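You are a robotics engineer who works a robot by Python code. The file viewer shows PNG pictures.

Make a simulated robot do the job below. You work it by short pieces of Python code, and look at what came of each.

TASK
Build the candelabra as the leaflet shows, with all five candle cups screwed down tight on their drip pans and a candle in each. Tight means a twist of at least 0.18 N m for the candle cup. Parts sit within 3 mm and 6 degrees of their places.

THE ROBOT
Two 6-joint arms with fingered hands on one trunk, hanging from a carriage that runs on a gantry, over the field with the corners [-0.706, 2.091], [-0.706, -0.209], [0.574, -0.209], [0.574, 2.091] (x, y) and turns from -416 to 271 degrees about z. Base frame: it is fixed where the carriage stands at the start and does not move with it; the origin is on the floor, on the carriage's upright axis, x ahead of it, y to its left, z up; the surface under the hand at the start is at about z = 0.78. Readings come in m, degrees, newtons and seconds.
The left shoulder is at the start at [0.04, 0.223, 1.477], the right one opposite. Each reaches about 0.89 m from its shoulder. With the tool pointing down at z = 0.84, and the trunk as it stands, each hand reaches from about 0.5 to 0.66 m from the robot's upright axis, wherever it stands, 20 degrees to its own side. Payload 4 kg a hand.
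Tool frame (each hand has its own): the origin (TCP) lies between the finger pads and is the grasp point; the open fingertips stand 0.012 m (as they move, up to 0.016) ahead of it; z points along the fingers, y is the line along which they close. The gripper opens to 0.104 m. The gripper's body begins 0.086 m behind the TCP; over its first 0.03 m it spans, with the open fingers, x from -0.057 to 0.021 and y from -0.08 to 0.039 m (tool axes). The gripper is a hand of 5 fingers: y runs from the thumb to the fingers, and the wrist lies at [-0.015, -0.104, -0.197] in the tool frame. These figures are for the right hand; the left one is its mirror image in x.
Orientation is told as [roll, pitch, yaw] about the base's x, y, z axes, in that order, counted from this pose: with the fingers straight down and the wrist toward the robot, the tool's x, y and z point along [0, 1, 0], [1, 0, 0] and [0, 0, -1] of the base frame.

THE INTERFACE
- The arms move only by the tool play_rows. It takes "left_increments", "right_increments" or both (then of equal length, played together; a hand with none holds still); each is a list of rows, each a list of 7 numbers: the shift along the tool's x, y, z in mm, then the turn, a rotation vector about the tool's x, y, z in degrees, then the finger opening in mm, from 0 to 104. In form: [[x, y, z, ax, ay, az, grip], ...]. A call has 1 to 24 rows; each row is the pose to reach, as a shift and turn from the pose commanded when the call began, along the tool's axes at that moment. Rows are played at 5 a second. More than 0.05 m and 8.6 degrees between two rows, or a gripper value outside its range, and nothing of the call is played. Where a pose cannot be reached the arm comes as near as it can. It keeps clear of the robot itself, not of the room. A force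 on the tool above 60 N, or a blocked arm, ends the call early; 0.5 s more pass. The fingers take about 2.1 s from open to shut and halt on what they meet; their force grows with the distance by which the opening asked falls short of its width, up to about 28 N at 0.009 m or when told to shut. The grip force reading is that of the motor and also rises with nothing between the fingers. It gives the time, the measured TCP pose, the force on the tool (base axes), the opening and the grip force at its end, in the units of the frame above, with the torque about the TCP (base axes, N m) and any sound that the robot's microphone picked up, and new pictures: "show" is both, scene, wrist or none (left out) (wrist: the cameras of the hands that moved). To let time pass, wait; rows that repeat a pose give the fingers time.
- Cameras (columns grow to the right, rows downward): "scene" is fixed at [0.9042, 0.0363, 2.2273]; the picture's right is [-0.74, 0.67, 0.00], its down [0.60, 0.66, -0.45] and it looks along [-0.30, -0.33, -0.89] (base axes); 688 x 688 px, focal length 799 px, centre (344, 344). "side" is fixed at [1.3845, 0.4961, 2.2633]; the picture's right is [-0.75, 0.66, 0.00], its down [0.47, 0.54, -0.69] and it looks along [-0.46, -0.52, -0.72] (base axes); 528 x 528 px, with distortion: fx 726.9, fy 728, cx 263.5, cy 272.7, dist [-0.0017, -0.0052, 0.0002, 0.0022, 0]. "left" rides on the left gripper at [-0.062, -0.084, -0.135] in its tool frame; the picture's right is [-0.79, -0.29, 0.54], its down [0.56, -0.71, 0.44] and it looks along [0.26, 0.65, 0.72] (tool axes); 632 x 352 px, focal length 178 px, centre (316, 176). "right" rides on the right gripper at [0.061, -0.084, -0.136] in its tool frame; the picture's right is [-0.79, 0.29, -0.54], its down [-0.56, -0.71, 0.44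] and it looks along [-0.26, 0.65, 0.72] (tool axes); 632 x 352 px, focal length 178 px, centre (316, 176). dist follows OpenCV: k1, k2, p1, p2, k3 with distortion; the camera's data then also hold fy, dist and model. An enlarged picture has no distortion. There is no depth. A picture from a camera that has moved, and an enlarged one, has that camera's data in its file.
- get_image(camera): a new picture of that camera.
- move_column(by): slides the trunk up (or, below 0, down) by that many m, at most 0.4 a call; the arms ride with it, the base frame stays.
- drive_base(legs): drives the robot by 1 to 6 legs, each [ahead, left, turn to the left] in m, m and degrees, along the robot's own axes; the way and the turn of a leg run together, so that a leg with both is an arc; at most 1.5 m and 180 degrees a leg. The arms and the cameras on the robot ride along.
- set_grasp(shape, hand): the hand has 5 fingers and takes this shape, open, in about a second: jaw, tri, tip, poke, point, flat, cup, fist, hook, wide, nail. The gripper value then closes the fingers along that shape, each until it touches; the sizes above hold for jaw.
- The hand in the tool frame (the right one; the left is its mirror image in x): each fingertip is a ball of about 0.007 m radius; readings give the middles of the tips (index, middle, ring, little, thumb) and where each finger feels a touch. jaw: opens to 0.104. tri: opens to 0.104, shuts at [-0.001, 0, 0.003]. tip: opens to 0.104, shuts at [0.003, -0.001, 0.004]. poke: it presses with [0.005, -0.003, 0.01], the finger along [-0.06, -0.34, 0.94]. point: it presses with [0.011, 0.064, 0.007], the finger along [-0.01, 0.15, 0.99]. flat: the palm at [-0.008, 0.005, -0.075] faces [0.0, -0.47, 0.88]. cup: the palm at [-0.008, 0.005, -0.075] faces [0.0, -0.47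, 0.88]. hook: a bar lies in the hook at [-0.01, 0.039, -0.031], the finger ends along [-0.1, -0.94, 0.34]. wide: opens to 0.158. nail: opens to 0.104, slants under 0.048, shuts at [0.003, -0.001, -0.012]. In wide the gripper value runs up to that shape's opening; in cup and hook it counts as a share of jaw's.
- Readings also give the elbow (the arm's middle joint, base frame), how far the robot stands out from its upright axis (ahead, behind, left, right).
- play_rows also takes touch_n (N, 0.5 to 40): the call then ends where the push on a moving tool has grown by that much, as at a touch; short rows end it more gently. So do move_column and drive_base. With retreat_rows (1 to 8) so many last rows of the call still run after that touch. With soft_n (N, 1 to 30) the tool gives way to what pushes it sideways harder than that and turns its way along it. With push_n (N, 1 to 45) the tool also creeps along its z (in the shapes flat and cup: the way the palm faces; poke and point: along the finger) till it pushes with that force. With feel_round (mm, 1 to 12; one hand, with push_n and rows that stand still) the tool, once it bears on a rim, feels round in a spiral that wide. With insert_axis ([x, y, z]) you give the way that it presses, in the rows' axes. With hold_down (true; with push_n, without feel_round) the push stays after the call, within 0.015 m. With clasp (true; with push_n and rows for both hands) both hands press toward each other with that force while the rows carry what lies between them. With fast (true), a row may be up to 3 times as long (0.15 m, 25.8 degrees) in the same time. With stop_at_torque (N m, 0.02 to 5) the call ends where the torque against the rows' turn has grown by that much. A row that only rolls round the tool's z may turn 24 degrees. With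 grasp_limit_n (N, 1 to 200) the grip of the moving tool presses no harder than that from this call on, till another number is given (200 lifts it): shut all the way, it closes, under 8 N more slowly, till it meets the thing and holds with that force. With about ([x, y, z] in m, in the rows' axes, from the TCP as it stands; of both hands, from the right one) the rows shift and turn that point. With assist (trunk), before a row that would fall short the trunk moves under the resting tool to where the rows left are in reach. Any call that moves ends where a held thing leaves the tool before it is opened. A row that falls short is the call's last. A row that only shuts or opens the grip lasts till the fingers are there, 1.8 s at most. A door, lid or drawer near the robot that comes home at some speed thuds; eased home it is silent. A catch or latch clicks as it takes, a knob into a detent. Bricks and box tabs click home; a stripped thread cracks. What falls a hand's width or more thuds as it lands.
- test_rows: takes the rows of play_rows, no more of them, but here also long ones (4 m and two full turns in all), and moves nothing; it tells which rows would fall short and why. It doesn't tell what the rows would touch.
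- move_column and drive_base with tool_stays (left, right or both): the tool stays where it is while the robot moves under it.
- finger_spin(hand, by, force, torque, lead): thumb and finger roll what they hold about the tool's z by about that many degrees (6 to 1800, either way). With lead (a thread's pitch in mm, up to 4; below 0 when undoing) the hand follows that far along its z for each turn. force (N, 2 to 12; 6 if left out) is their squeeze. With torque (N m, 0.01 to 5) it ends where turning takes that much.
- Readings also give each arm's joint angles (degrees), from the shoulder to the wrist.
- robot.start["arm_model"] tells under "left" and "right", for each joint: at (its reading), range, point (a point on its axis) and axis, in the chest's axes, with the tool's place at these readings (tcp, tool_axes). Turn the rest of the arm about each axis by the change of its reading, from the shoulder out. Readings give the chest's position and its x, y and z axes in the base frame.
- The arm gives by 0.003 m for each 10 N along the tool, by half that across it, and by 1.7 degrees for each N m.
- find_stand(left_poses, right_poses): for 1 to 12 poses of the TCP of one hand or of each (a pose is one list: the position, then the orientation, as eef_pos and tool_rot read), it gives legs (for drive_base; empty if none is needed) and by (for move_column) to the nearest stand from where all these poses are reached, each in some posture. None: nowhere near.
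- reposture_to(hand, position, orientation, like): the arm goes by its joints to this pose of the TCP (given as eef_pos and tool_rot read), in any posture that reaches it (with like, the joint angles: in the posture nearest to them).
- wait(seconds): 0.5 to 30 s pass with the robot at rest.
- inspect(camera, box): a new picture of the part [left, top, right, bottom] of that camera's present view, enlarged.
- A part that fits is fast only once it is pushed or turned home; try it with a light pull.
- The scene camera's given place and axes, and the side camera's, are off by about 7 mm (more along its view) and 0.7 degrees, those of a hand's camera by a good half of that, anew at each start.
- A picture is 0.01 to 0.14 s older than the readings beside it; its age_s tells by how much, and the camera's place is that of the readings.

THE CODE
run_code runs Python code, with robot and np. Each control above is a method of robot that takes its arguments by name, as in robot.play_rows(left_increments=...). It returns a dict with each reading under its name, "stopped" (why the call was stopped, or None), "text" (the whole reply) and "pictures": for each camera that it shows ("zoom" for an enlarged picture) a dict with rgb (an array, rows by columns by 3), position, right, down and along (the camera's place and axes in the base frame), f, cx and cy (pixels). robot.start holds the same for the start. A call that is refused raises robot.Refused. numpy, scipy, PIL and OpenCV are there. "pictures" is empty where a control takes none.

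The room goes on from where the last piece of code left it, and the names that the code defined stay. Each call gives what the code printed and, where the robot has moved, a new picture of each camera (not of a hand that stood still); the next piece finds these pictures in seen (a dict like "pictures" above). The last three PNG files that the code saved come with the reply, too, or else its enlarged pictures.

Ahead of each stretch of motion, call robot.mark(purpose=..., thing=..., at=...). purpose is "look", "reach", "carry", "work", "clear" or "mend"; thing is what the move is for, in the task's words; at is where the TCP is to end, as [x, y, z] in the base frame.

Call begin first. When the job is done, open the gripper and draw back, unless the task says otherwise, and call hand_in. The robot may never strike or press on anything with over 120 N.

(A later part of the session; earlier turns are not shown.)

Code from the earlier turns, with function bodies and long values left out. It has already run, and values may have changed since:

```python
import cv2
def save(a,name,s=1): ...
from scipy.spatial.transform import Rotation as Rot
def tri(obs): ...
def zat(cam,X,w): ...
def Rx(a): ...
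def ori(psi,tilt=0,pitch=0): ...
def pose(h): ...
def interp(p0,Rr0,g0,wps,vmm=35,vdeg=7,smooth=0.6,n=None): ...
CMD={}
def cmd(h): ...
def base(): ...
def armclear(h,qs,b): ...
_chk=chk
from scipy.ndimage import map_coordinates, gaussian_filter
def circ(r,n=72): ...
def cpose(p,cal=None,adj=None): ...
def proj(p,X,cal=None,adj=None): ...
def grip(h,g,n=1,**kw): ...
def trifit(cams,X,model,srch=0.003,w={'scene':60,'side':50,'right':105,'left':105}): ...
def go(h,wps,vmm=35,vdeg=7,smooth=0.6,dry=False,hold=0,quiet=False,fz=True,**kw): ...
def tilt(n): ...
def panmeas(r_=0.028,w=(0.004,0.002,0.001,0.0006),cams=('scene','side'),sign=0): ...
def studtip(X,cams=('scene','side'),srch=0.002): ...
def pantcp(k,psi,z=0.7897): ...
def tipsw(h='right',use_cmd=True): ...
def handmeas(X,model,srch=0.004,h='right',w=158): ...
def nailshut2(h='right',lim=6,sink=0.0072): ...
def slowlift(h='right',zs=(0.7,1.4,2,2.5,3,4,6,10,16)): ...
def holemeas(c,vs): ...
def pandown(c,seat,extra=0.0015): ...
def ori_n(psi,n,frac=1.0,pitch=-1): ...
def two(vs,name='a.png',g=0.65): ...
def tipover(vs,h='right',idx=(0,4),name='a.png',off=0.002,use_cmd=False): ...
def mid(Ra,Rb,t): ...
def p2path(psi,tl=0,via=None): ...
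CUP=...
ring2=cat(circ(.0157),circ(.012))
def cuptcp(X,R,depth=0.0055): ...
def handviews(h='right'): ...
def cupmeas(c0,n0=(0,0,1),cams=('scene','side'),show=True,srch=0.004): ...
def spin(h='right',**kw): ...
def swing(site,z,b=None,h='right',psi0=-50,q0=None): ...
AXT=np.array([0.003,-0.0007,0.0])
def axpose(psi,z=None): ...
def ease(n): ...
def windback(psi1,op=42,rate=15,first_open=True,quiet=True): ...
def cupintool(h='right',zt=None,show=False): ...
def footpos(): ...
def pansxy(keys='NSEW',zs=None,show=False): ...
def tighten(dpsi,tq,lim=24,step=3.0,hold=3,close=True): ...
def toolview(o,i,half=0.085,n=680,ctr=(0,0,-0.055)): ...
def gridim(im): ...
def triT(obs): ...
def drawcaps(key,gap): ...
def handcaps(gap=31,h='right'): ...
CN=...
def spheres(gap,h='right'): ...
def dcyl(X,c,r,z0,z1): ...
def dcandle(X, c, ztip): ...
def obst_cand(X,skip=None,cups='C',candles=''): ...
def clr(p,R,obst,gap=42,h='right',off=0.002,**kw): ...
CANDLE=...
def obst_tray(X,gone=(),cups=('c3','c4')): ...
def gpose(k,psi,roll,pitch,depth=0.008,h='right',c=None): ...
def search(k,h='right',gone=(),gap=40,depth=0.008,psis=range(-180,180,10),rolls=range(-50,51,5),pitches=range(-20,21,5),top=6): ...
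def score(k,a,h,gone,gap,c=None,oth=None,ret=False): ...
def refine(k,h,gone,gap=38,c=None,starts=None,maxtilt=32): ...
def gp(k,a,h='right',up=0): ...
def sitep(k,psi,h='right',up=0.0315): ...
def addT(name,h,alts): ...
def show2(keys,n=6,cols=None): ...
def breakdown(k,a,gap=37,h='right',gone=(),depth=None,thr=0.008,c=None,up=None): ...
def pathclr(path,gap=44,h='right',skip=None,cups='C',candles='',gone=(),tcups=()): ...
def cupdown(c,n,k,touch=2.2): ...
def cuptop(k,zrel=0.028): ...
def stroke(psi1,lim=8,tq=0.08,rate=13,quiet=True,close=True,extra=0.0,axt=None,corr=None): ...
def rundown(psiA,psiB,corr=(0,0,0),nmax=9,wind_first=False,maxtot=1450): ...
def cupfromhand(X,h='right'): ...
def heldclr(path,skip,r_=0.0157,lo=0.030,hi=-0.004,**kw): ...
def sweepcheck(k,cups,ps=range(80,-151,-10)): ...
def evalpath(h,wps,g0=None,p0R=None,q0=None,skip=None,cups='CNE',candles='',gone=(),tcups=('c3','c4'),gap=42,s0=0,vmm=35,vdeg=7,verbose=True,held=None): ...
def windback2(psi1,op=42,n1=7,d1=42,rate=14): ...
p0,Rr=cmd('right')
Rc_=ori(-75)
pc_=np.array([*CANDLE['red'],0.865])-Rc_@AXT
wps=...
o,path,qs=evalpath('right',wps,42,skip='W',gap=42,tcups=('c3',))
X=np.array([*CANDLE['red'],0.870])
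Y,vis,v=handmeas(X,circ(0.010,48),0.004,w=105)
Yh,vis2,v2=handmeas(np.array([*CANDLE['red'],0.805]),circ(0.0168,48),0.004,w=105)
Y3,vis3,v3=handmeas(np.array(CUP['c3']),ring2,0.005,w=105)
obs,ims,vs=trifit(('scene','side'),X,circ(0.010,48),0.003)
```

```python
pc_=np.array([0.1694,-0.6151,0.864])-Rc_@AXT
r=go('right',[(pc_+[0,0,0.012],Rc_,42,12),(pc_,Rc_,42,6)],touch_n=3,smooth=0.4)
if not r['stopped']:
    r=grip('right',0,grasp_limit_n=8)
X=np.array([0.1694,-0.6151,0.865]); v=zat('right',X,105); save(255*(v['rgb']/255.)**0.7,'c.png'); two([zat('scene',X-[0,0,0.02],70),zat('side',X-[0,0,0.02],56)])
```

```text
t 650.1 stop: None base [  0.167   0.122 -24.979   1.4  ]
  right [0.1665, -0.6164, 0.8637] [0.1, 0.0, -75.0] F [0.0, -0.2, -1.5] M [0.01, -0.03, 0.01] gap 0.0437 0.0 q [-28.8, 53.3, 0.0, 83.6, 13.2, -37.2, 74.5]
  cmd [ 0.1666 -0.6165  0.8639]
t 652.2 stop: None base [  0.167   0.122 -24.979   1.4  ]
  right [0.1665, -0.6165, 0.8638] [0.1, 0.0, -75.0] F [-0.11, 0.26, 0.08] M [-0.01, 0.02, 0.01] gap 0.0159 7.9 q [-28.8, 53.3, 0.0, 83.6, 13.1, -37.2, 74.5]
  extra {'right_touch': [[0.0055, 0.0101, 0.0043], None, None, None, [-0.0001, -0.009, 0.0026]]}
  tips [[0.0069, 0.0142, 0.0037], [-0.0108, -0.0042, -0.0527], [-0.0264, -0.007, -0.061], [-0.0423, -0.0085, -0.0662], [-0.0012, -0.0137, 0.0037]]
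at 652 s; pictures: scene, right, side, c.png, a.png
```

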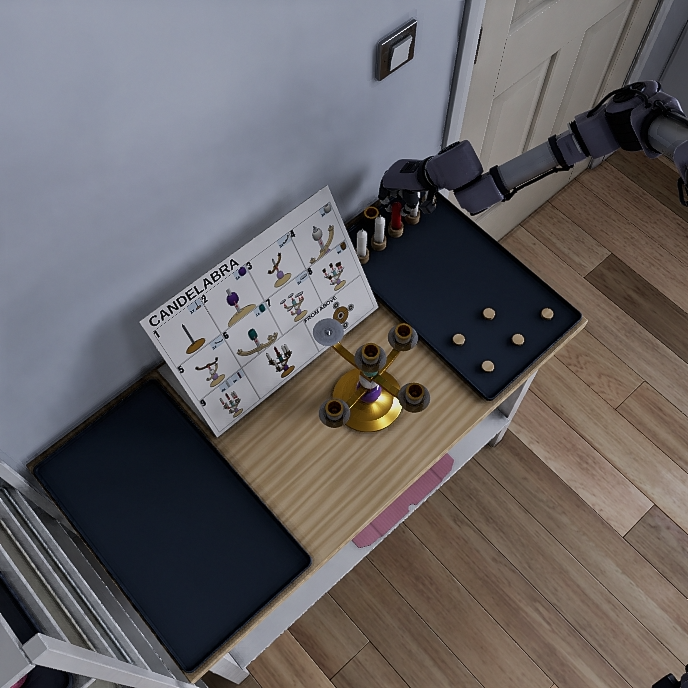

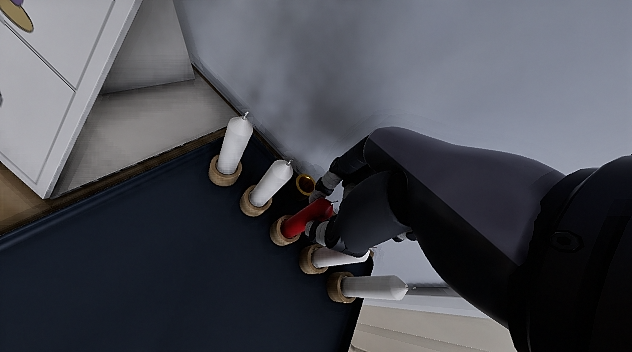

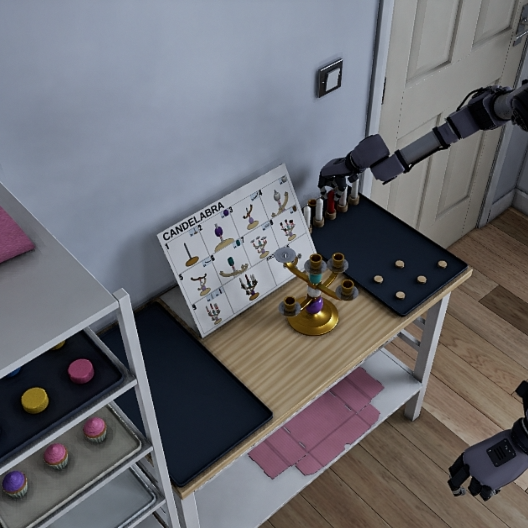

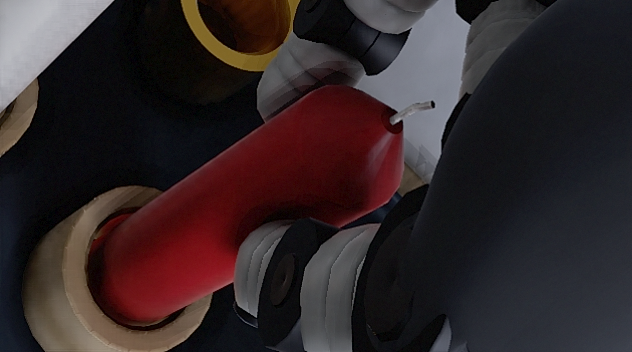

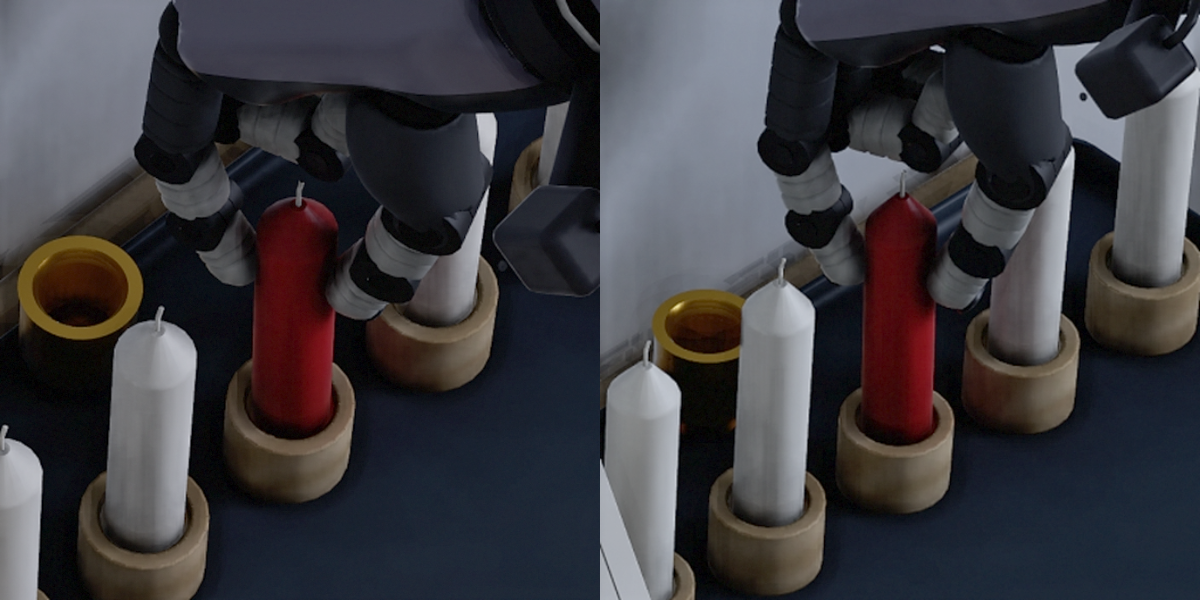

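```python
p0,Rr=cmd('right')
for xy in [(0.17,-0.51),(0.19,-0.50),(0.21,-0.48),(0.23,-0.46),(0.17,-0.47)]:
    pt=np.array([*xy,0.868])-Rr@AXT
    wps=[(p0+[0,0,0.034],Rr,0,10),(p0+[0.003,0.03,0.037],Rr,0,20),(pt+[0,0,0.012],Rr,0,20),(pt,Rr,0,10),(pt+[0,0,0.04],Rr,0,10)]
    o,path,qs=evalpath('right',wps,0,gap=16,gone=('red',),tcups=('c3',),cups='CNEW',verbose=False); print(xy,o['m'],o['step'],o['travel'],o['tray'],qs[-1].round())
```

```text
(0.17, -0.51) -99 13.3 202 (np.float64(19.4), 'w3', 'rMid') [-63.  77. 107.  -7. -45. 127.]
(0.19, -0.5) 16 5.7 175 (np.float64(19.3), 'w3', 'rMid') [-50.  63. 110.  -1. -51. 104.]
(0.21, -0.48) 22 5.8 185 (np.float64(19.3), 'w3', 'rMid') [-42.  53. 113.  -1. -58.  92.]
(0.23, -0.46) 22 6.0 202 (np.float64(19.4), 'w3', 'rMid') [-37.  44. 115.  -3. -63.  83.]
(0.17, -0.47) 5 7.4 207 (np.float64(19.4), 'w3', 'rMid') [-61.  69. 114.  -9. -51. 119.]
at 652 s; pictures: none, as the robot has not moved
```

```python
RED2=np.array([0.21,-0.48]); pt=np.array([*RED2,0.876])-Rr@AXT
robot.mark(purpose='carry',thing='red candle',at=(pt-[0,0,0.012]).tolist())
wps=[(p0+[0,0,0.012],Rr,0,6),(p0+[0,0,0.038],Rr,0,12),(p0+[0.008,0.03,0.04],Rr,0,18),(pt+[-0.004,-0.012,0.012],Rr,0,22),(pt,Rr,0,10)]
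r=go('right',wps)
X=np.array([*RED2,0.835]); vs=[zat('scene',X,70),zat('side',X,56)]; two(vs); v=zat('right',X,105); save(255*(v['rgb']/255.)**0.7,'c.png')
```

```text
t 655.5 stop: None base [  0.167   0.122 -24.979   1.4  ]
  right [0.2075, -0.4819, 0.8749] [0.1, 0.0, -75.0] F [-0.3, 0.0, -0.8] M [0.0, 0.03, -0.03] gap 0.0158 7.6 q [-36.6, 43.5, 0.0, 107.2, -3.5, -55.1, 83.3]
  extra {'right_touch': [[0.0061, 0.0105, 0.0031], None, None, None, [0.0023, -0.009, 0.0026]]}
  cmd [ 0.2073 -0.4816  0.8757]
at 656 s; pictures: scene, right, side, a.png, c.png
```

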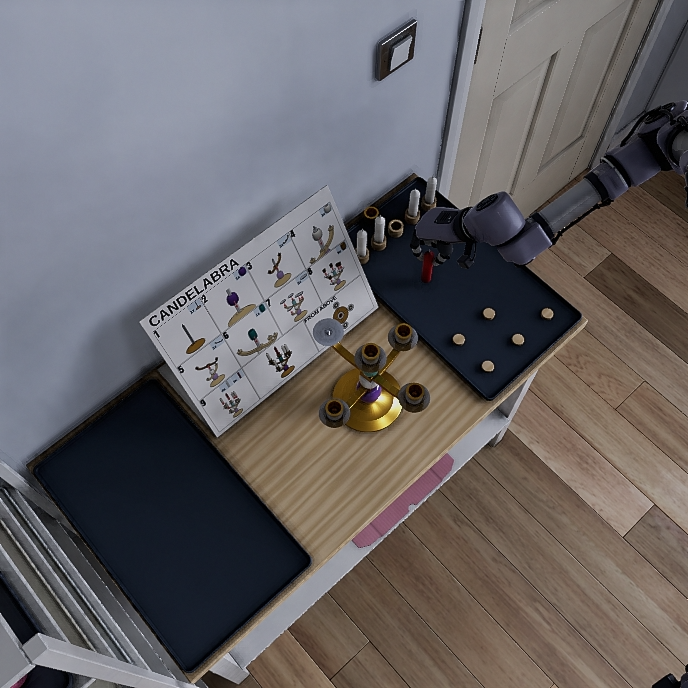

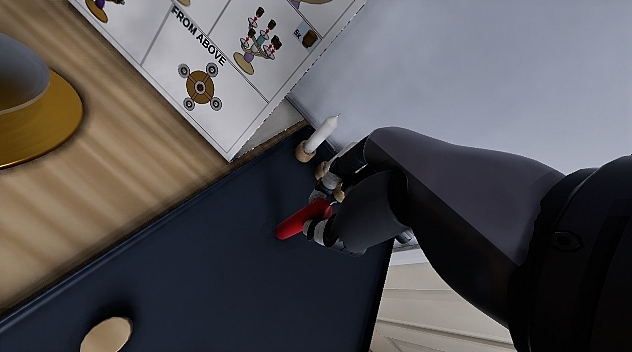

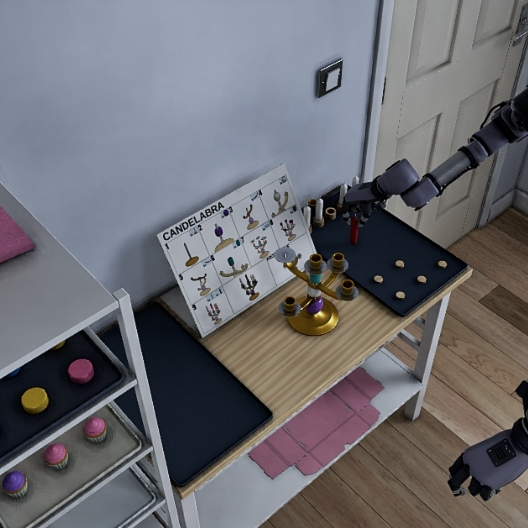

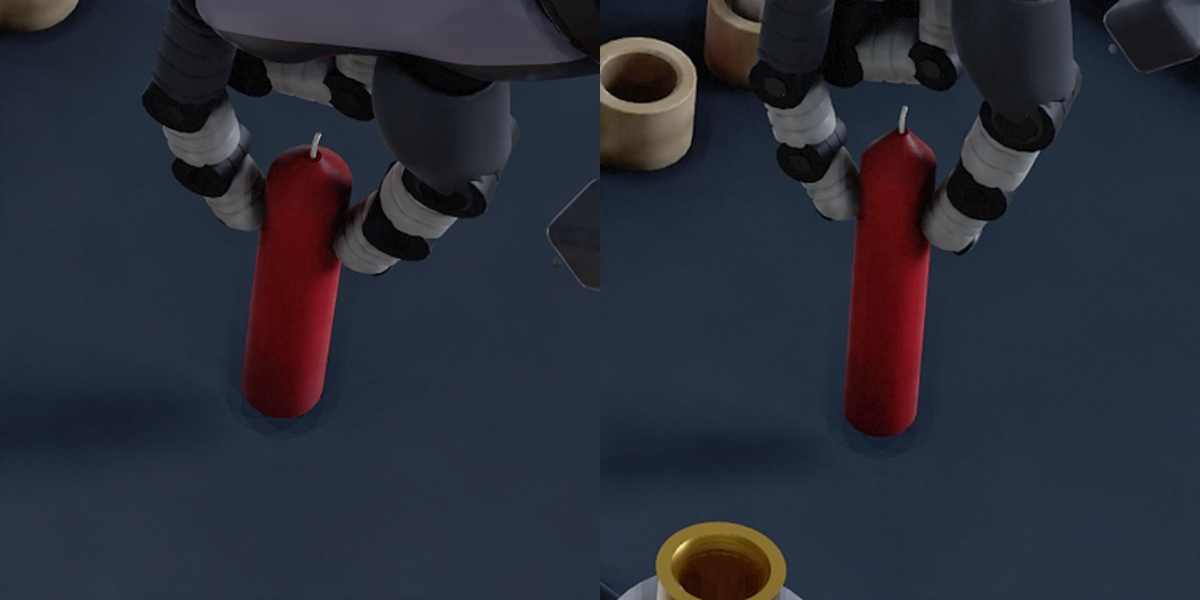

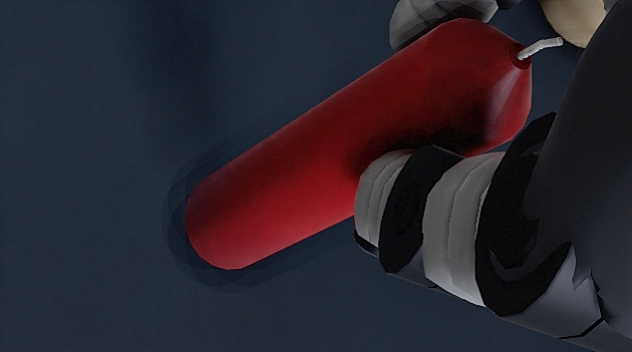

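```python
def cyl_plane(v,B,n,s0=0.008,s1=0.056,R=0.010,srch=0.003):
    # returns normal of the plane (camera, axis), a picture, edge width
    C=np.array(v['position'],float); L=np.stack([gaussian_filter(v['rgb'][...,k].astype(float),1.2) for k in range(3)],-1)
    m=np.cross(n,B-C); m/=np.linalg.norm(m)
    ss=np.linspace(s0,s1,40); ts=np.arange(-R-srch-0.002,R+srch+0.002,0.00005)
    G=B+ss[:,None,None]*n+ts[None,:,None]*m
    uv=np.array([proj(v,g) for g in G.reshape(-1,3)]) if False else None
    D=G.reshape(-1,3)-C; zc=D@np.array(v['along']); u=v['cx']+v['f']*(D@np.array(v['right']))/zc; w=v['cy']+v['f']*(D@np.array(v['down']))/zc
    I=np.stack([map_coordinates(L[...,k],[w-.5,u-.5],order=1,mode='nearest') for k in range(3)],-1).reshape(len(ss),len(ts),3)
    g=np.sqrt(np.linalg.norm(np.gradient(I,axis=1),axis=-1))
    best=(-1,)
    f=(ss-s0)/(s1-s0); ii=np.arange(len(ss))
    A=np.arange(-srch,srch+1e-9,0.0001)
    for RR in np.arange(R-0.0006,R+0.00061,0.0001):
        off=A[:,None,None]*(1-f)+A[None,:,None]*f
        sc=0
        for sg in (-1,1):
            j=np.clip(np.round((off+sg*RR-ts[0])/0.00005).astype(int),0,len(ts)-1); sc=sc+g[ii,j].mean(-1)
        k=np.unravel_index(np.argmax(sc),sc.shape)
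        if sc[k]>best[0]: best=(sc[k],A[k[0]],A[k[1]],RR)
    _,a0,a1,RR=best; P0=B+s0*n+a0*m; P1=B+s1*n+a1*m; mm=np.cross(P1-P0,P0-C); mm/=np.linalg.norm(mm)
    vis=cv2.resize((255*(np.clip(I,0,255)/255)**0.7).astype(np.uint8)[::-1],(300,300),interpolation=cv2.INTER_LINEAR)
    for sg in (-1,1):
        for t in np.linspace(0,1,12): cv2.circle(vis,(int((a0*(1-t)+a1*t+sg*RR-ts[0])/(ts[-1]-ts[0])*300),int(299*(1-t))),1,(0,255,0),-1)
    return mm,C,P0,vis,best
def candlemeas(B,n=(0,0,1.),cams=('scene','side','right'),s0=0.008,s1=0.056,srch=0.003,show=True):
    B=np.array(B,float); n=np.array(n,float); vs=[zat(k,B+0.04*n,{'scene':70,'side':56,'right':158}[k]) for k in cams]
    o=[cyl_plane(v,B,n,s0,s1,srch=srch) for v in vs]
    M=np.array([x[0] for x in o]); nn=np.linalg.svd(M)[2][-1]; nn*=np.sign(nn[2])
    d=np.array([x[0]@x[1] for x in o]); xy=np.linalg.lstsq(M[:,:2],d-M[:,2]*B[2],rcond=None)[0]; Bn=np.r_[xy,B[2]]
    print(' candle foot',Bn,'lean',tilt(nn),'fits',[(k,round(x[4][0],2),round(x[4][1]*1000,1),round(x[4][2]*1000,1),round(x[4][3]*1000,1)) for k,x in zip(cams,o)],'res',((M@Bn-d)*1000).round(2))
    if show: save(np.hstack([x[3] for x in o]),'b.png')
    return Bn,nn,vs
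B,n,vs=candlemeas([*RED2,0.795])
obs,ims,vs2=trifit(('scene','side'),B+0.087*n,circ(0.010,48),0.003); print(tri(obs))
obs,ims2,vs2=trifit(('scene','side'),B,circ(0.010,48),0.004); print(tri(obs)); save(np.hstack(ims+ims2),'c.png')
```

```text
 candle foot [ 0.2042 -0.4861  0.795 ] lean (3.5, -109) fits [('scene', np.float64(2.56), np.float64(2.2), np.float64(3.0), np.float64(9.7)), ('side', np.float64(0.51), np.float64(-0.0), np.float64(2.3), np.float64(10.5)), ('right', np.float64(3.0), np.float64(-3.0), np.float64(-3.0), np.float64(9.9))] res [-0.87  0.99 -0.14]
   scene [ 0.2016 -0.4917  0.8818] 0.95
   side [ 0.2053 -0.4943  0.8818] 0.73
(array([ 0.2027, -0.4936,  0.8808]), array([0.0022, 0.0022]))
   scene [ 0.2007 -0.4892  0.795 ] 1.23
   side [ 0.205  -0.4868  0.795 ] 1.3
(array([ 0.1959, -0.4936,  0.7842]), array([0.0006, 0.0006]))
at 656 s; pictures: b.png, c.png
```

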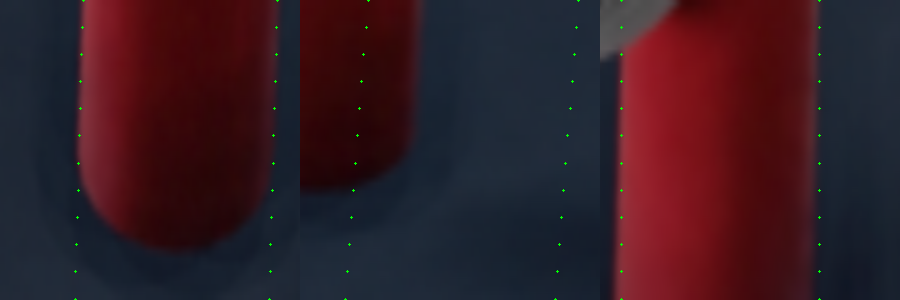

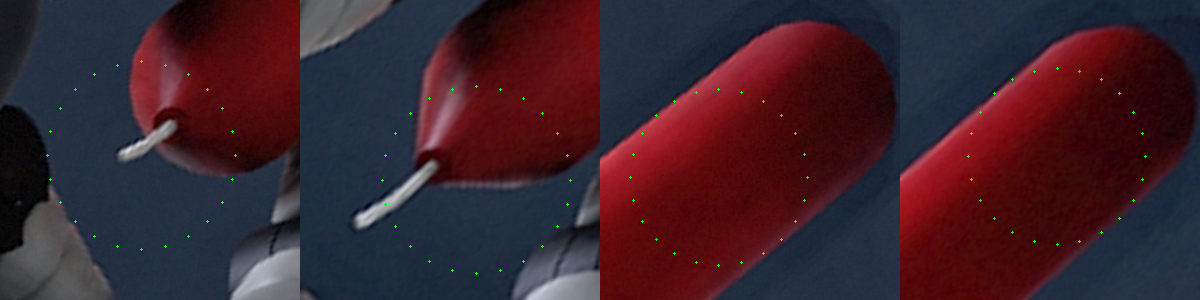

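```python
def cyl_plane(v,B,n,s0=0.008,s1=0.056,R=0.010,srch=0.003):
    C=np.array(cpose(v,None,None)[0],float); L=np.stack([gaussian_filter(v['rgb'][...,k].astype(float),1.2) for k in range(3)],-1)
    m=np.cross(n,B-C); m/=np.linalg.norm(m)
    ss=np.linspace(s0,s1,40); ts=np.arange(-R-srch-0.002,R+srch+0.002,0.00005)
    G=B+ss[:,None,None]*n+ts[None,:,None]*m
    uv=proj(v,G.reshape(-1,3))
    I=np.stack([map_coordinates(L[...,k],[uv[:,1]-.5,uv[:,0]-.5],order=1,mode='nearest') for k in range(3)],-1).reshape(len(ss),len(ts),3)
    g=np.sqrt(np.linalg.norm(np.gradient(I,axis=1),axis=-1))
    best=(-1,); f=(ss-s0)/(s1-s0); ii=np.arange(len(ss)); A=np.arange(-srch,srch+1e-9,0.0001)
    for RR in np.arange(R-0.0006,R+0.00041,0.0001):
        off=A[:,None,None]*(1-f)+A[None,:,None]*f; sc=0
        for sg in (-1,1):
            j=np.clip(np.round((off+sg*RR-ts[0])/0.00005).astype(int),0,len(ts)-1); sc=sc+g[ii,j].mean(-1)
        k=np.unravel_index(np.argmax(sc),sc.shape)
        if sc[k]>best[0]: best=(float(sc[k]),float(A[k[0]]),float(A[k[1]]),float(RR))
    _,a0,a1,RR=best; P0=B+s0*n+a0*m; P1=B+s1*n+a1*m; mm=np.cross(P1-P0,P0-C); mm/=np.linalg.norm(mm)
    vis=cv2.resize((255*(np.clip(I,0,255)/255)**0.7).astype(np.uint8)[::-1],(300,300),interpolation=cv2.INTER_LINEAR)
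    for sg in (-1,1):
        for t in np.linspace(0,1,12): cv2.circle(vis,(int((a0*(1-t)+a1*t+sg*RR-ts[0])/(ts[-1]-ts[0])*300),int(299*(1-t))),1,(0,255,0),-1)
    return mm,C,P0,vis,best
B,n,vs=candlemeas([*RED2,0.795],srch=0.004)
obs,ims,vs2=trifit(('scene','side'),B+0.087*n,circ(0.010,48),0.003); print(tri(obs))
obs,ims2,vs2=trifit(('scene','side'),B,circ(0.010,48),0.004); print(tri(obs)); save(np.hstack(ims+ims2),'c.png')
```

```text
 candle foot [ 0.2094 -0.4827  0.795 ] lean (1.4, -78) fits [('scene', 4.07, 1.7, 2.8, 9.9), ('side', 3.43, 2.0, 2.9, 9.9), ('right', 3.49, 0.4, 1.0, 9.8)] res [ 0.2  -0.21  0.01]
   scene [ 0.2104 -0.4839  0.882 ] 1.95
   side [ 0.2096 -0.4853  0.882 ] 1.67
(array([ 0.2123, -0.4828,  0.8853]), array([0.0002, 0.0002]))
   scene [ 0.2107 -0.4815  0.795 ] 1.96
   side [ 0.2108 -0.4819  0.795 ] 1.75
(array([ 0.2111, -0.4814,  0.7955]), array([0.0002, 0.0002]))
at 656 s; pictures: b.png, c.png
```

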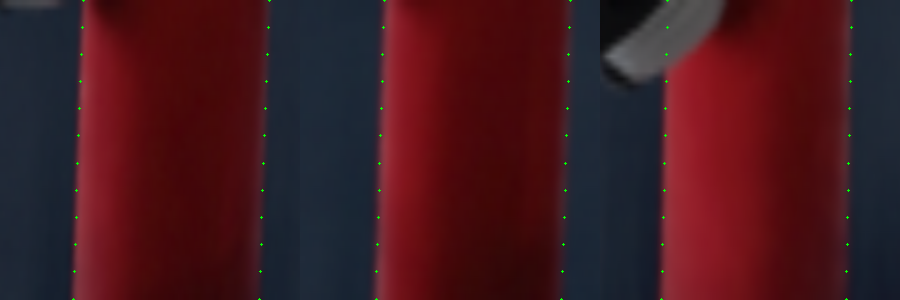

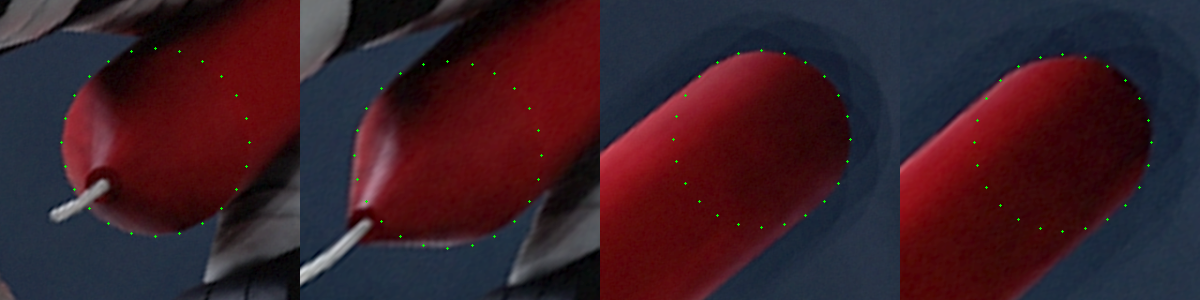

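```python
p0,Rr=cmd('right'); ax=np.cross(n,[0,0,1.]); Rl=Rot.from_rotvec(ax).as_matrix()@Rr
r=go('right',[(p0+[0,0,-0.007],Rl,0,4),(p0+[0,0,-0.017],Rl,0,2)],touch_n=1.8,smooth=0.3)
B,n,vs=candlemeas([0.2105,-0.483,0.783],srch=0.003); two(vs[:2])
```

```text
t 657.5 stop: stopped in row 7 (right hand): the force on the tool changed by as much as was asked; the commanded pose now lies on the row's line, as far along as the tool got base [  0.167   0.122 -24.979   1.4  ]
  right [0.2086, -0.4813, 0.8611] [0.2, -1.2, -74.9] F [-0.2, -0.8, 1.5] M [-0.02, -0.02, 0.0] gap 0.0158 8.4 q [-34.9, 39.7, 0.0, 104.3, -7.0, -53.1, 81.9]
  extra {'right_touch': [[0.006, 0.0095, 0.0022], None, None, None, [0.0011, -0.0092, 0.0026]]}
  cmd [ 0.2073 -0.4816  0.8611]
 candle foot [ 0.2098 -0.4834  0.783 ] lean (0.2, -142) fits [('scene', 3.81, -0.3, -0.3, 9.9), ('side', 3.24, -0.0, -0.0, 10.0), ('right', 3.18, -0.6, -0.7, 10.1)] res [ 0.16 -0.18  0.02]
at 657 s; pictures: scene, right, side, b.png, a.png
```

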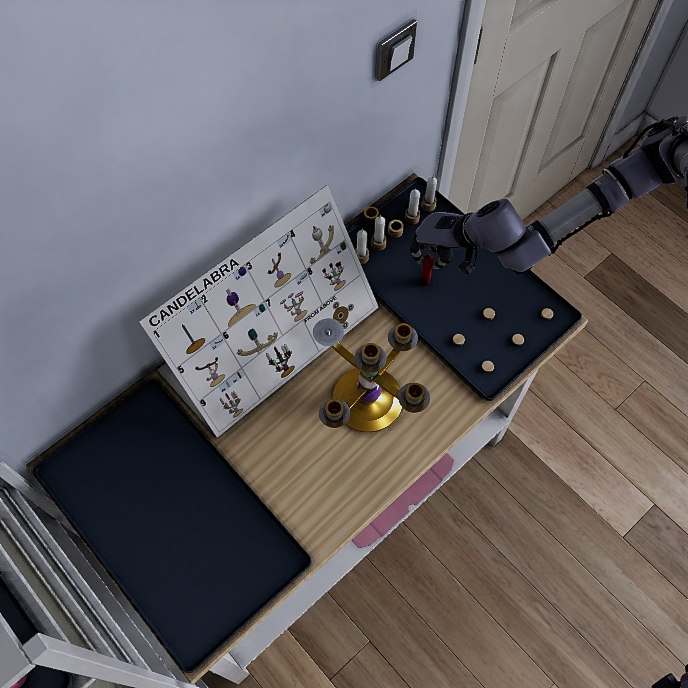

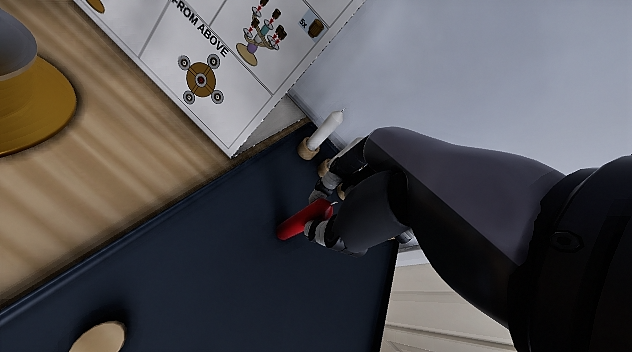

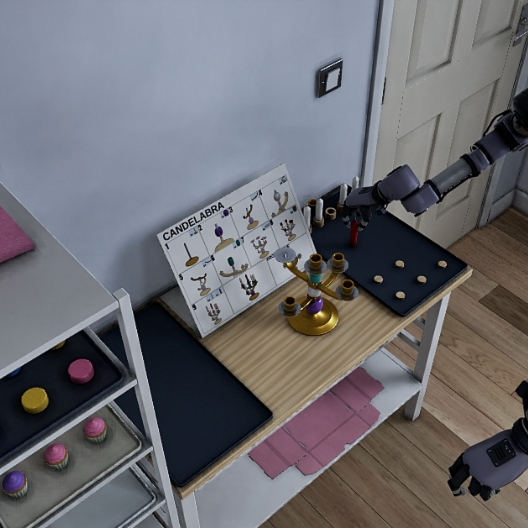

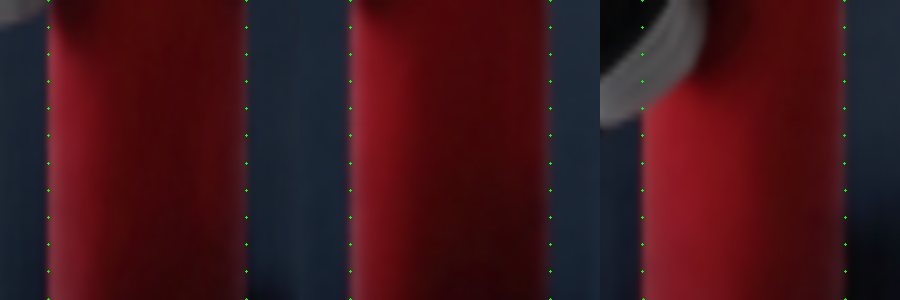

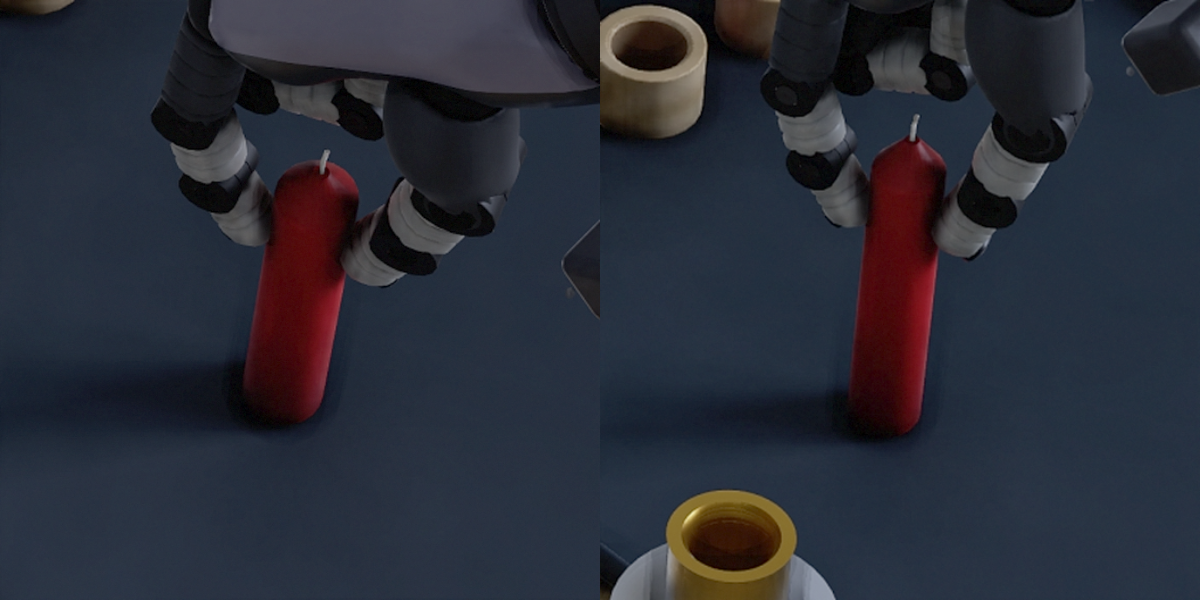

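```python
CANDLE['red2']=np.array([0.2102,-0.483]); p0,Rr=cmd('right')
robot.mark(purpose='clear',thing='red candle',at=(p0+[0,0,0.045]).tolist())
r=grip('right',42,grasp_limit_n=200)
a3=(-157,6,3); pg,Rg=gp('c3',a3); breakdown('c3',a3,42,gone=('red',),thr=0.014)
wps=[(p0+[0,0,0.02],Rr,42,10),(p0+[0,0,0.046],Rr,42,14),(np.array([0.203,-0.57,0.915]),mid(Rr,Rg,0.6),42),(pg+[0.0,0.014,0.102],Rg,42),(pg+[0,0.003,0.075],Rg,42,14),(pg+[0,0.001,0.04],Rg,42,10)]
o,path,qs=evalpath('right',wps,42,gap=42,gone=('red',),tcups=(),cups='CNEW',s0=0)
print([(round(b[0]*1000),b[1]) for b in [clr(p,R,obst_tray,42,'right',gone=('red',),cups=()) for p,R,g in path]])
B,n,vs=candlemeas([0.2102,-0.483,0.783],srch=0.003,show=False)
```

```text
t 659.2 stop: None base [  0.167   0.122 -24.979   1.4  ]
  right [0.2086, -0.4812, 0.8609] [0.2, -1.2, -74.9] F [0.22, -0.02, 0.28] M [0.0, 0.0, 0.01] gap 0.0419 0.1 q [-34.9, 39.7, 0.0, 104.3, -7.0, -53.1, 81.9]
  tips [[0.0075, 0.0268, 0.004], [-0.01, -0.0041, -0.0481], [-0.0266, -0.0066, -0.057], [-0.0418, -0.0094, -0.0622], [-0.0002, -0.029, 0.0033]]
(-157, 6, 3) [(8.9, 'wall', 'cam', 0.96), (9.4, 'wall', 'iProx', 0.842), (9.9, 'w2', 'thenar', 0.879), (10.1, 'wall', 'iMid', 0.842), (11.6, 'w3', 'lProx', 0.874), (12.2, 'w2', 'tMeta', 0.856), (12.3, 'wall', 'iDist', 0.821), (13.9, 'w2', 'tProx', 0.856)]
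{'n': 23, 'm': 21, 'step': np.float64(7.0), 'travel': 277, 'cand': (np.float64(124.6), 'cupW', 'cam'), 'tray': (np.float64(4.9), 'red2', 'mMid'), 'arm': {'wall': 0.045, 'leaf': 0.025, 'cand': 0.091}}
[(5, 'red2'), (7, 'red2'), (8, 'red2'), (15, 'red2'), (17, 'red2'), (11, 'red2'), (8, 'red2'), (11, 'red2'), (21, 'red2'), (33, 'red2'), (32, 'w2'), (28, 'w2'), (30, 'w2'), (23, 'w2'), (15, 'w2'), (18, 'w2'), (21, 'wall'), (15, 'wall'), (12, 'wall'), (11, 'wall'), (11, 'wall'), (10, 'wall'), (10, 'wall')]
 candle foot [ 0.2098 -0.4835  0.783 ] lean (0.1, 74) fits [('scene', 3.82, -0.0, -0.0, 10.0), ('side', 3.23, 0.3, 0.2, 10.0), ('right', 3.84, -0.2, -0.2, 10.1)] res [ 0.17 -0.18  0.02]
at 659 s; pictures: scene, right, side, 1602_zoom.png, 1604_zoom.png, 1606_zoom.png
```

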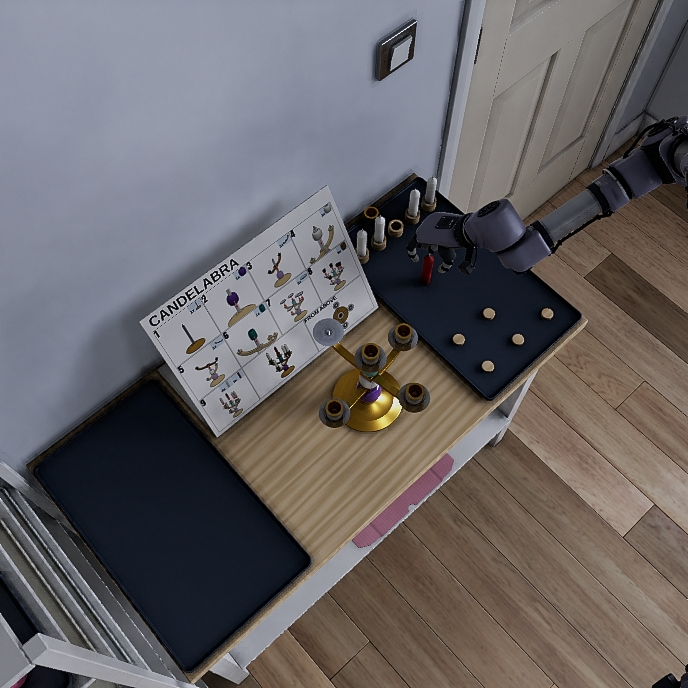

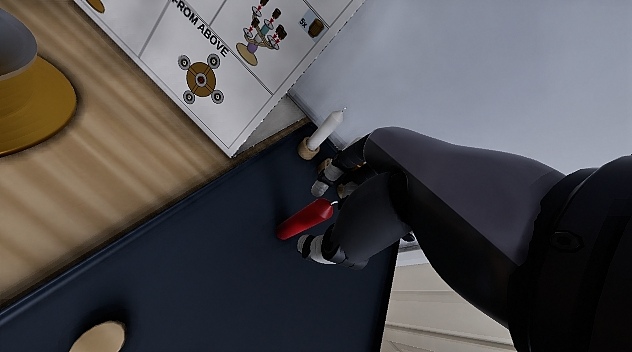

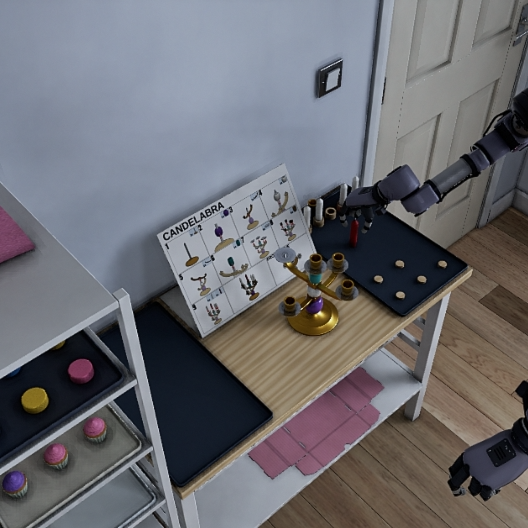

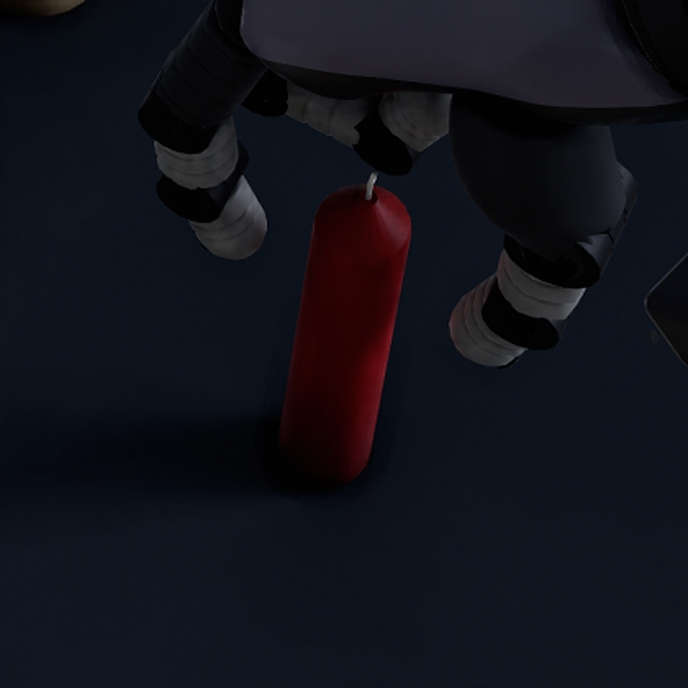

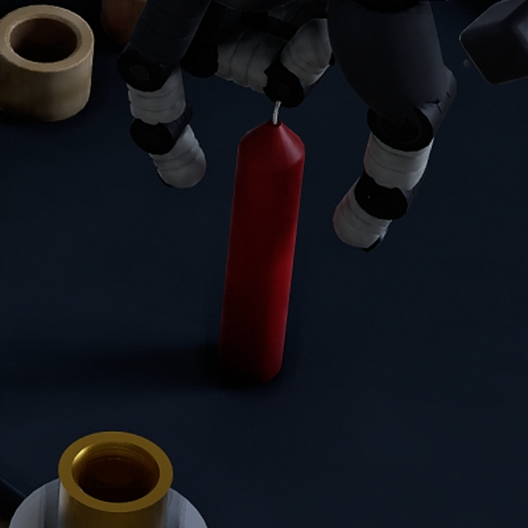

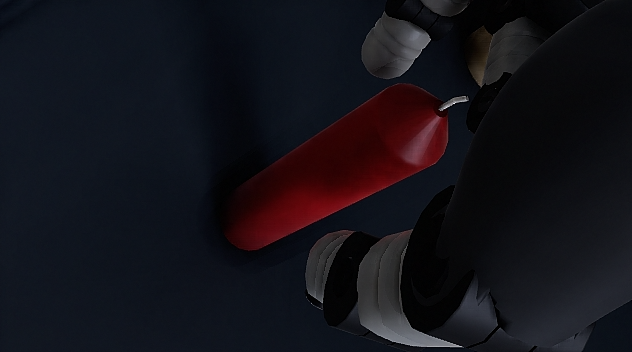

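```python
for a in [(-157,6,3),(-160,8,6),(-163,10,6),(-158,10,10),(-156,8,10)]:
    pg,Rg=gp('c3',a); pth=interp(*cmd('right'),42,[(pg+[0,0,0.1],Rg,42),(pg,Rg,42,10)]); ms,qs,el=_chk('right',pth,base(),None,False)
    Pts,Rs,Id=spheres(42,'right'); X=pg+Pts@Rg.T
    print(a,ms[-1],armclear('right',qs[-11:],base()),'hand-leaf',round((obst_tray(X)['leaf']-Rs).min()*1000),el[-1,3:6].round(3).tolist()); breakdown('c3',a,42,gone=('red',),thr=0.012)
```

```text
(-157, 6, 3) 13 {'wall': 0.044, 'shelf': 0.712, 'leaf': 0.007, 'cand': 0.098, 'table': 0.141} hand-leaf 27 [[0.193, -0.399, 1.079], [0.261, -0.597, 1.013], [0.234, -0.613, 0.968]]
(-157, 6, 3) [(8.9, 'wall', 'cam', 0.96), (9.4, 'wall', 'iProx', 0.842), (9.9, 'w2', 'thenar', 0.879), (10.1, 'wall', 'iMid', 0.842), (11.6, 'w3', 'lProx', 0.874)]
(-160, 8, 6) 18 {'wall': 0.044, 'shelf': 0.72, 'leaf': 0.013, 'cand': 0.103, 'table': 0.142} hand-leaf 36 [[0.18, -0.4, 1.078], [0.251, -0.597, 1.015], [0.227, -0.613, 0.969]]
(-160, 8, 6) [(7.1, 'wall', 'cam', 0.964), (8.6, 'w3', 'lProx', 0.875), (10.7, 'w2', 'thenar', 0.879), (11.6, 'wall', 'iProx', 0.839)]
(-163, 10, 6) 19 {'wall': 0.047, 'shelf': 0.719, 'leaf': 0.014, 'cand': 0.1, 'table': 0.14} hand-leaf 36 [[0.179, -0.397, 1.075], [0.253, -0.594, 1.014], [0.228, -0.61, 0.967]]
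(-163, 10, 6) [(8.2, 'wall', 'cam', 0.965), (9.3, 'w2', 'thenar', 0.879), (9.6, 'w3', 'lProx', 0.873)]
(-158, 10, 10) 26 {'wall': 0.046, 'shelf': 0.738, 'leaf': 0.029, 'cand': 0.113, 'table': 0.142} hand-leaf 56 [[0.153, -0.397, 1.075], [0.232, -0.593, 1.018], [0.212, -0.611, 0.969]]
(-158, 10, 10) [(1.1, 'w3', 'lProx', 0.875), (5.2, 'w3', 'palmL', 0.882), (10.0, 'w3', 'lMid', 0.839), (10.0, 'wall', 'iProx', 0.835), (10.7, 'wall', 'iMid', 0.835), (11.2, 'w3', 'palmR', 0.881), (11.3, 'w2', 'tMeta', 0.858), (11.5, 'w2', 'thenar', 0.879), (11.7, 'wall', 'cam', 0.969)]
(-156, 8, 10) 24 {'wall': 0.042, 'shelf': 0.737, 'leaf': 0.025, 'cand': 0.116, 'table': 0.144} hand-leaf 54 [[0.158, -0.401, 1.078], [0.232, -0.599, 1.019], [0.212, -0.615, 0.971]]
(-156, 8, 10) [(2.4, 'w3', 'lProx', 0.872), (7.2, 'w3', 'palmL', 0.884), (7.6, 'wall', 'iProx', 0.834), (8.3, 'wall', 'iMid', 0.834), (8.9, 'wall', 'cam', 0.967), (10.2, 'w3', 'lMid', 0.841), (11.2, 'wall', 'iDist', 0.815)]
at 659 s; pictures: none, as the robot has not moved
```

```python
a3=(-163,10,6); pg,Rg=gp('c3',a3); p0,Rr=cmd('right')
wps=[(p0+[0,0,0.02],Rr,42,10),(p0+[0,0,0.056],Rr,42,15),(np.array([0.2,-0.575,0.92]),mid(Rr,Rg,0.6),42),(pg+[-0.002,0.014,0.104],Rg,42),(pg+[0,0.003,0.078],Rg,42,14),(pg+[0,0.001,0.045],Rg,42,9)]
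o,path,qs=evalpath('right',wps,42,gap=42,gone=('red',),tcups=(),cups='CNEW',s0=0)
print([(round(b[0]*1000),b[1]) for b in [clr(p,R,obst_tray,42,'right',gone=('red',),cups=()) for p,R,g in path]])
assert o['m']>5
robot.mark(purpose='reach',thing='candle cup',at=pg.tolist())
r=go('right',wps)
Y,vis,v=handmeas(np.array(CUP['c3']),ring2,0.005,w=105); save(vis,'b.png')
two([zat('scene',np.array([0.25,-0.63,0.95]),140),zat('side',np.array([0.25,-0.63,0.95]),110)])
```

```text
{'n': 25, 'm': 22, 'step': np.float64(6.0), 'travel': 293, 'cand': (np.float64(124.6), 'cupW', 'cam'), 'tray': (np.float64(4.9), 'red2', 'mMid'), 'arm': {'wall': 0.048, 'leaf': 0.034, 'cand': 0.101}}
[(5, 'red2'), (7, 'red2'), (8, 'red2'), (15, 'red2'), (21, 'red2'), (22, 'red2'), (17, 'red2'), (16, 'red2'), (19, 'red2'), (27, 'red2'), (38, 'red2'), (36, 'w2'), (33, 'w2'), (34, 'w2'), (29, 'w2'), (20, 'w2'), (18, 'w2'), (24, 'w2'), (19, 'wall'), (14, 'wall'), (11, 'wall'), (10, 'wall'), (10, 'wall'), (9, 'wall'), (9, 'wall')]
t 664.9 stop: None base [  0.167   0.122 -24.979   1.4  ]
  right [0.1895, -0.6634, 0.8604] [10.1, 5.6, -162.3] F [0.2, 0.2, 0.9] M [0.02, -0.03, -0.01] gap 0.0424 0.0 q [12.8, 37.2, 0.0, 53.7, 5.4, -81.8, 126.3]
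  cmd [ 0.1886 -0.6651  0.8578]
 hand cam [ 0.1892 -0.6677  0.814 ] diff [-1.3  2.   0. ] score 3.1
at 665 s; pictures: scene, right, side, b.png, a.png
```

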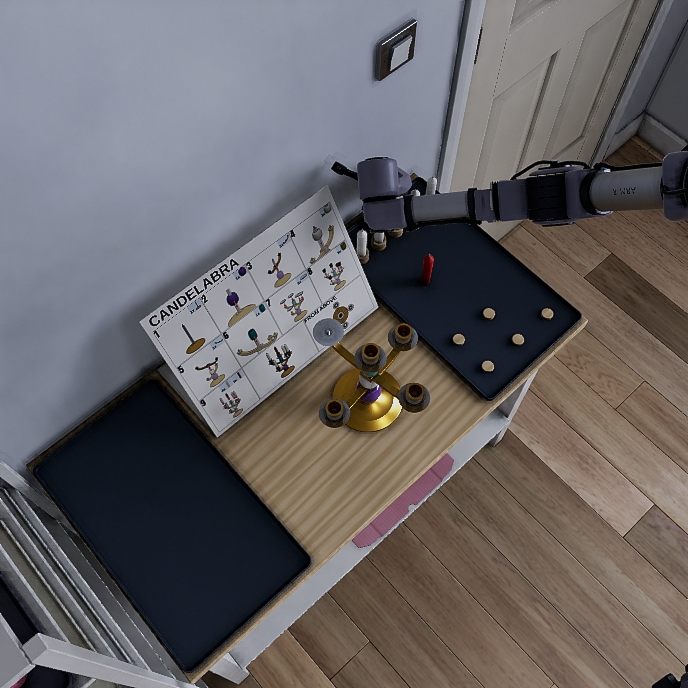

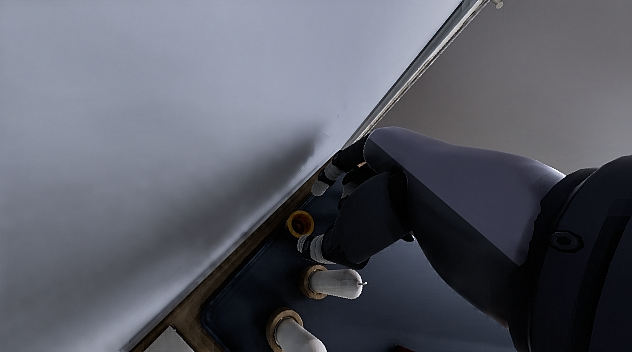

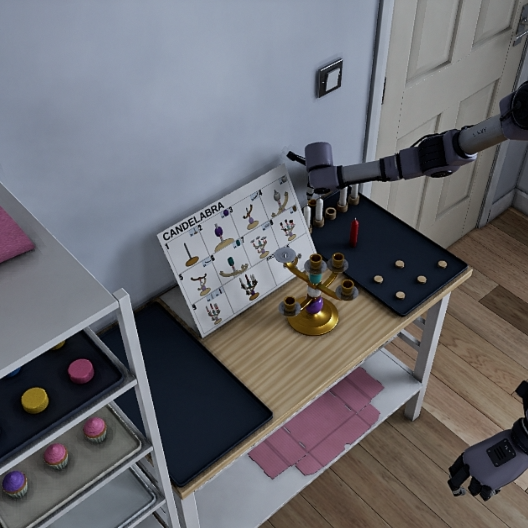

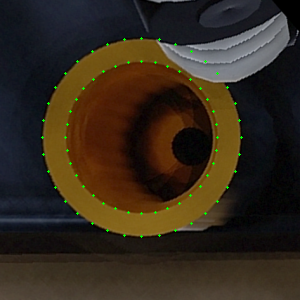

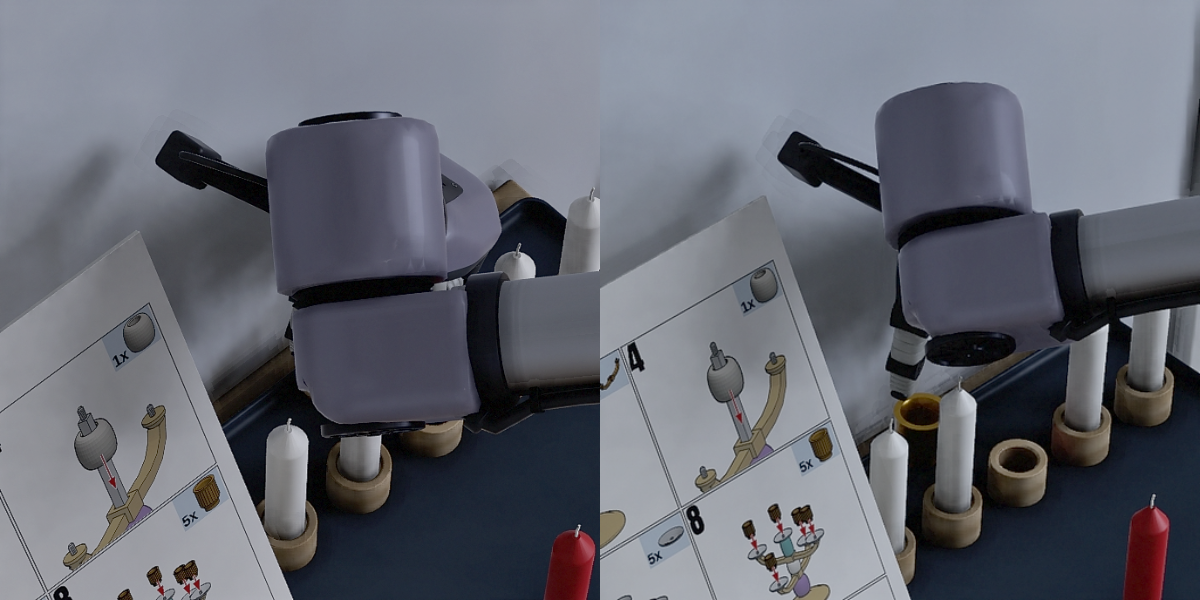

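```python
dC=np.array([-0.001,0.0003,0])
r=go('right',[(pg+dC+[0,0,0.016],Rg,42,7)],touch_n=2.5,smooth=0.4)
Y,vis,v=handmeas(np.array(CUP['c3'])+dC,ring2,0.005,w=105); p,Rm=pose('right'); pc,Rc2=cmd('right')
print('cup in tool',(Rm.T@(Y-p)*1000).round(1),'planned',(Rg.T@(np.array(CUP['c3'])-pg-[0,0,0.016])*1000).round(1),'pose-cmd',((p-pc)*1000).round(1))
save(255*(zat('right',Y,211)['rgb']/255.)**0.6,'c.png'); two([zat('scene',np.array([0.25,-0.63,0.92]),140),zat('side',np.array([0.22,-0.63,0.89]),90)])
```

```text
t 666.6 stop: None base [  0.167   0.122 -24.979   1.4  ]
  right [0.1892, -0.6669, 0.829] [10.2, 5.6, -162.3] F [0.9, 0.3, -0.1] M [0.01, 0.01, -0.02] gap 0.0424 0.1 q [17.3, 34.6, 0.0, 42.5, 1.9, -74.3, 125.5]
  cmd [ 0.1877 -0.6664  0.8283]
 hand cam [ 0.191  -0.6695  0.814 ] diff [ 1.5 -0.1  0. ] score 2.4
cup in tool [ 0.4  0.5 15.3] planned [ 1.1  0.4 14.6] pose-cmd [ 1.5 -0.5  0.7]
at 667 s; pictures: scene, right, side, c.png, a.png
```

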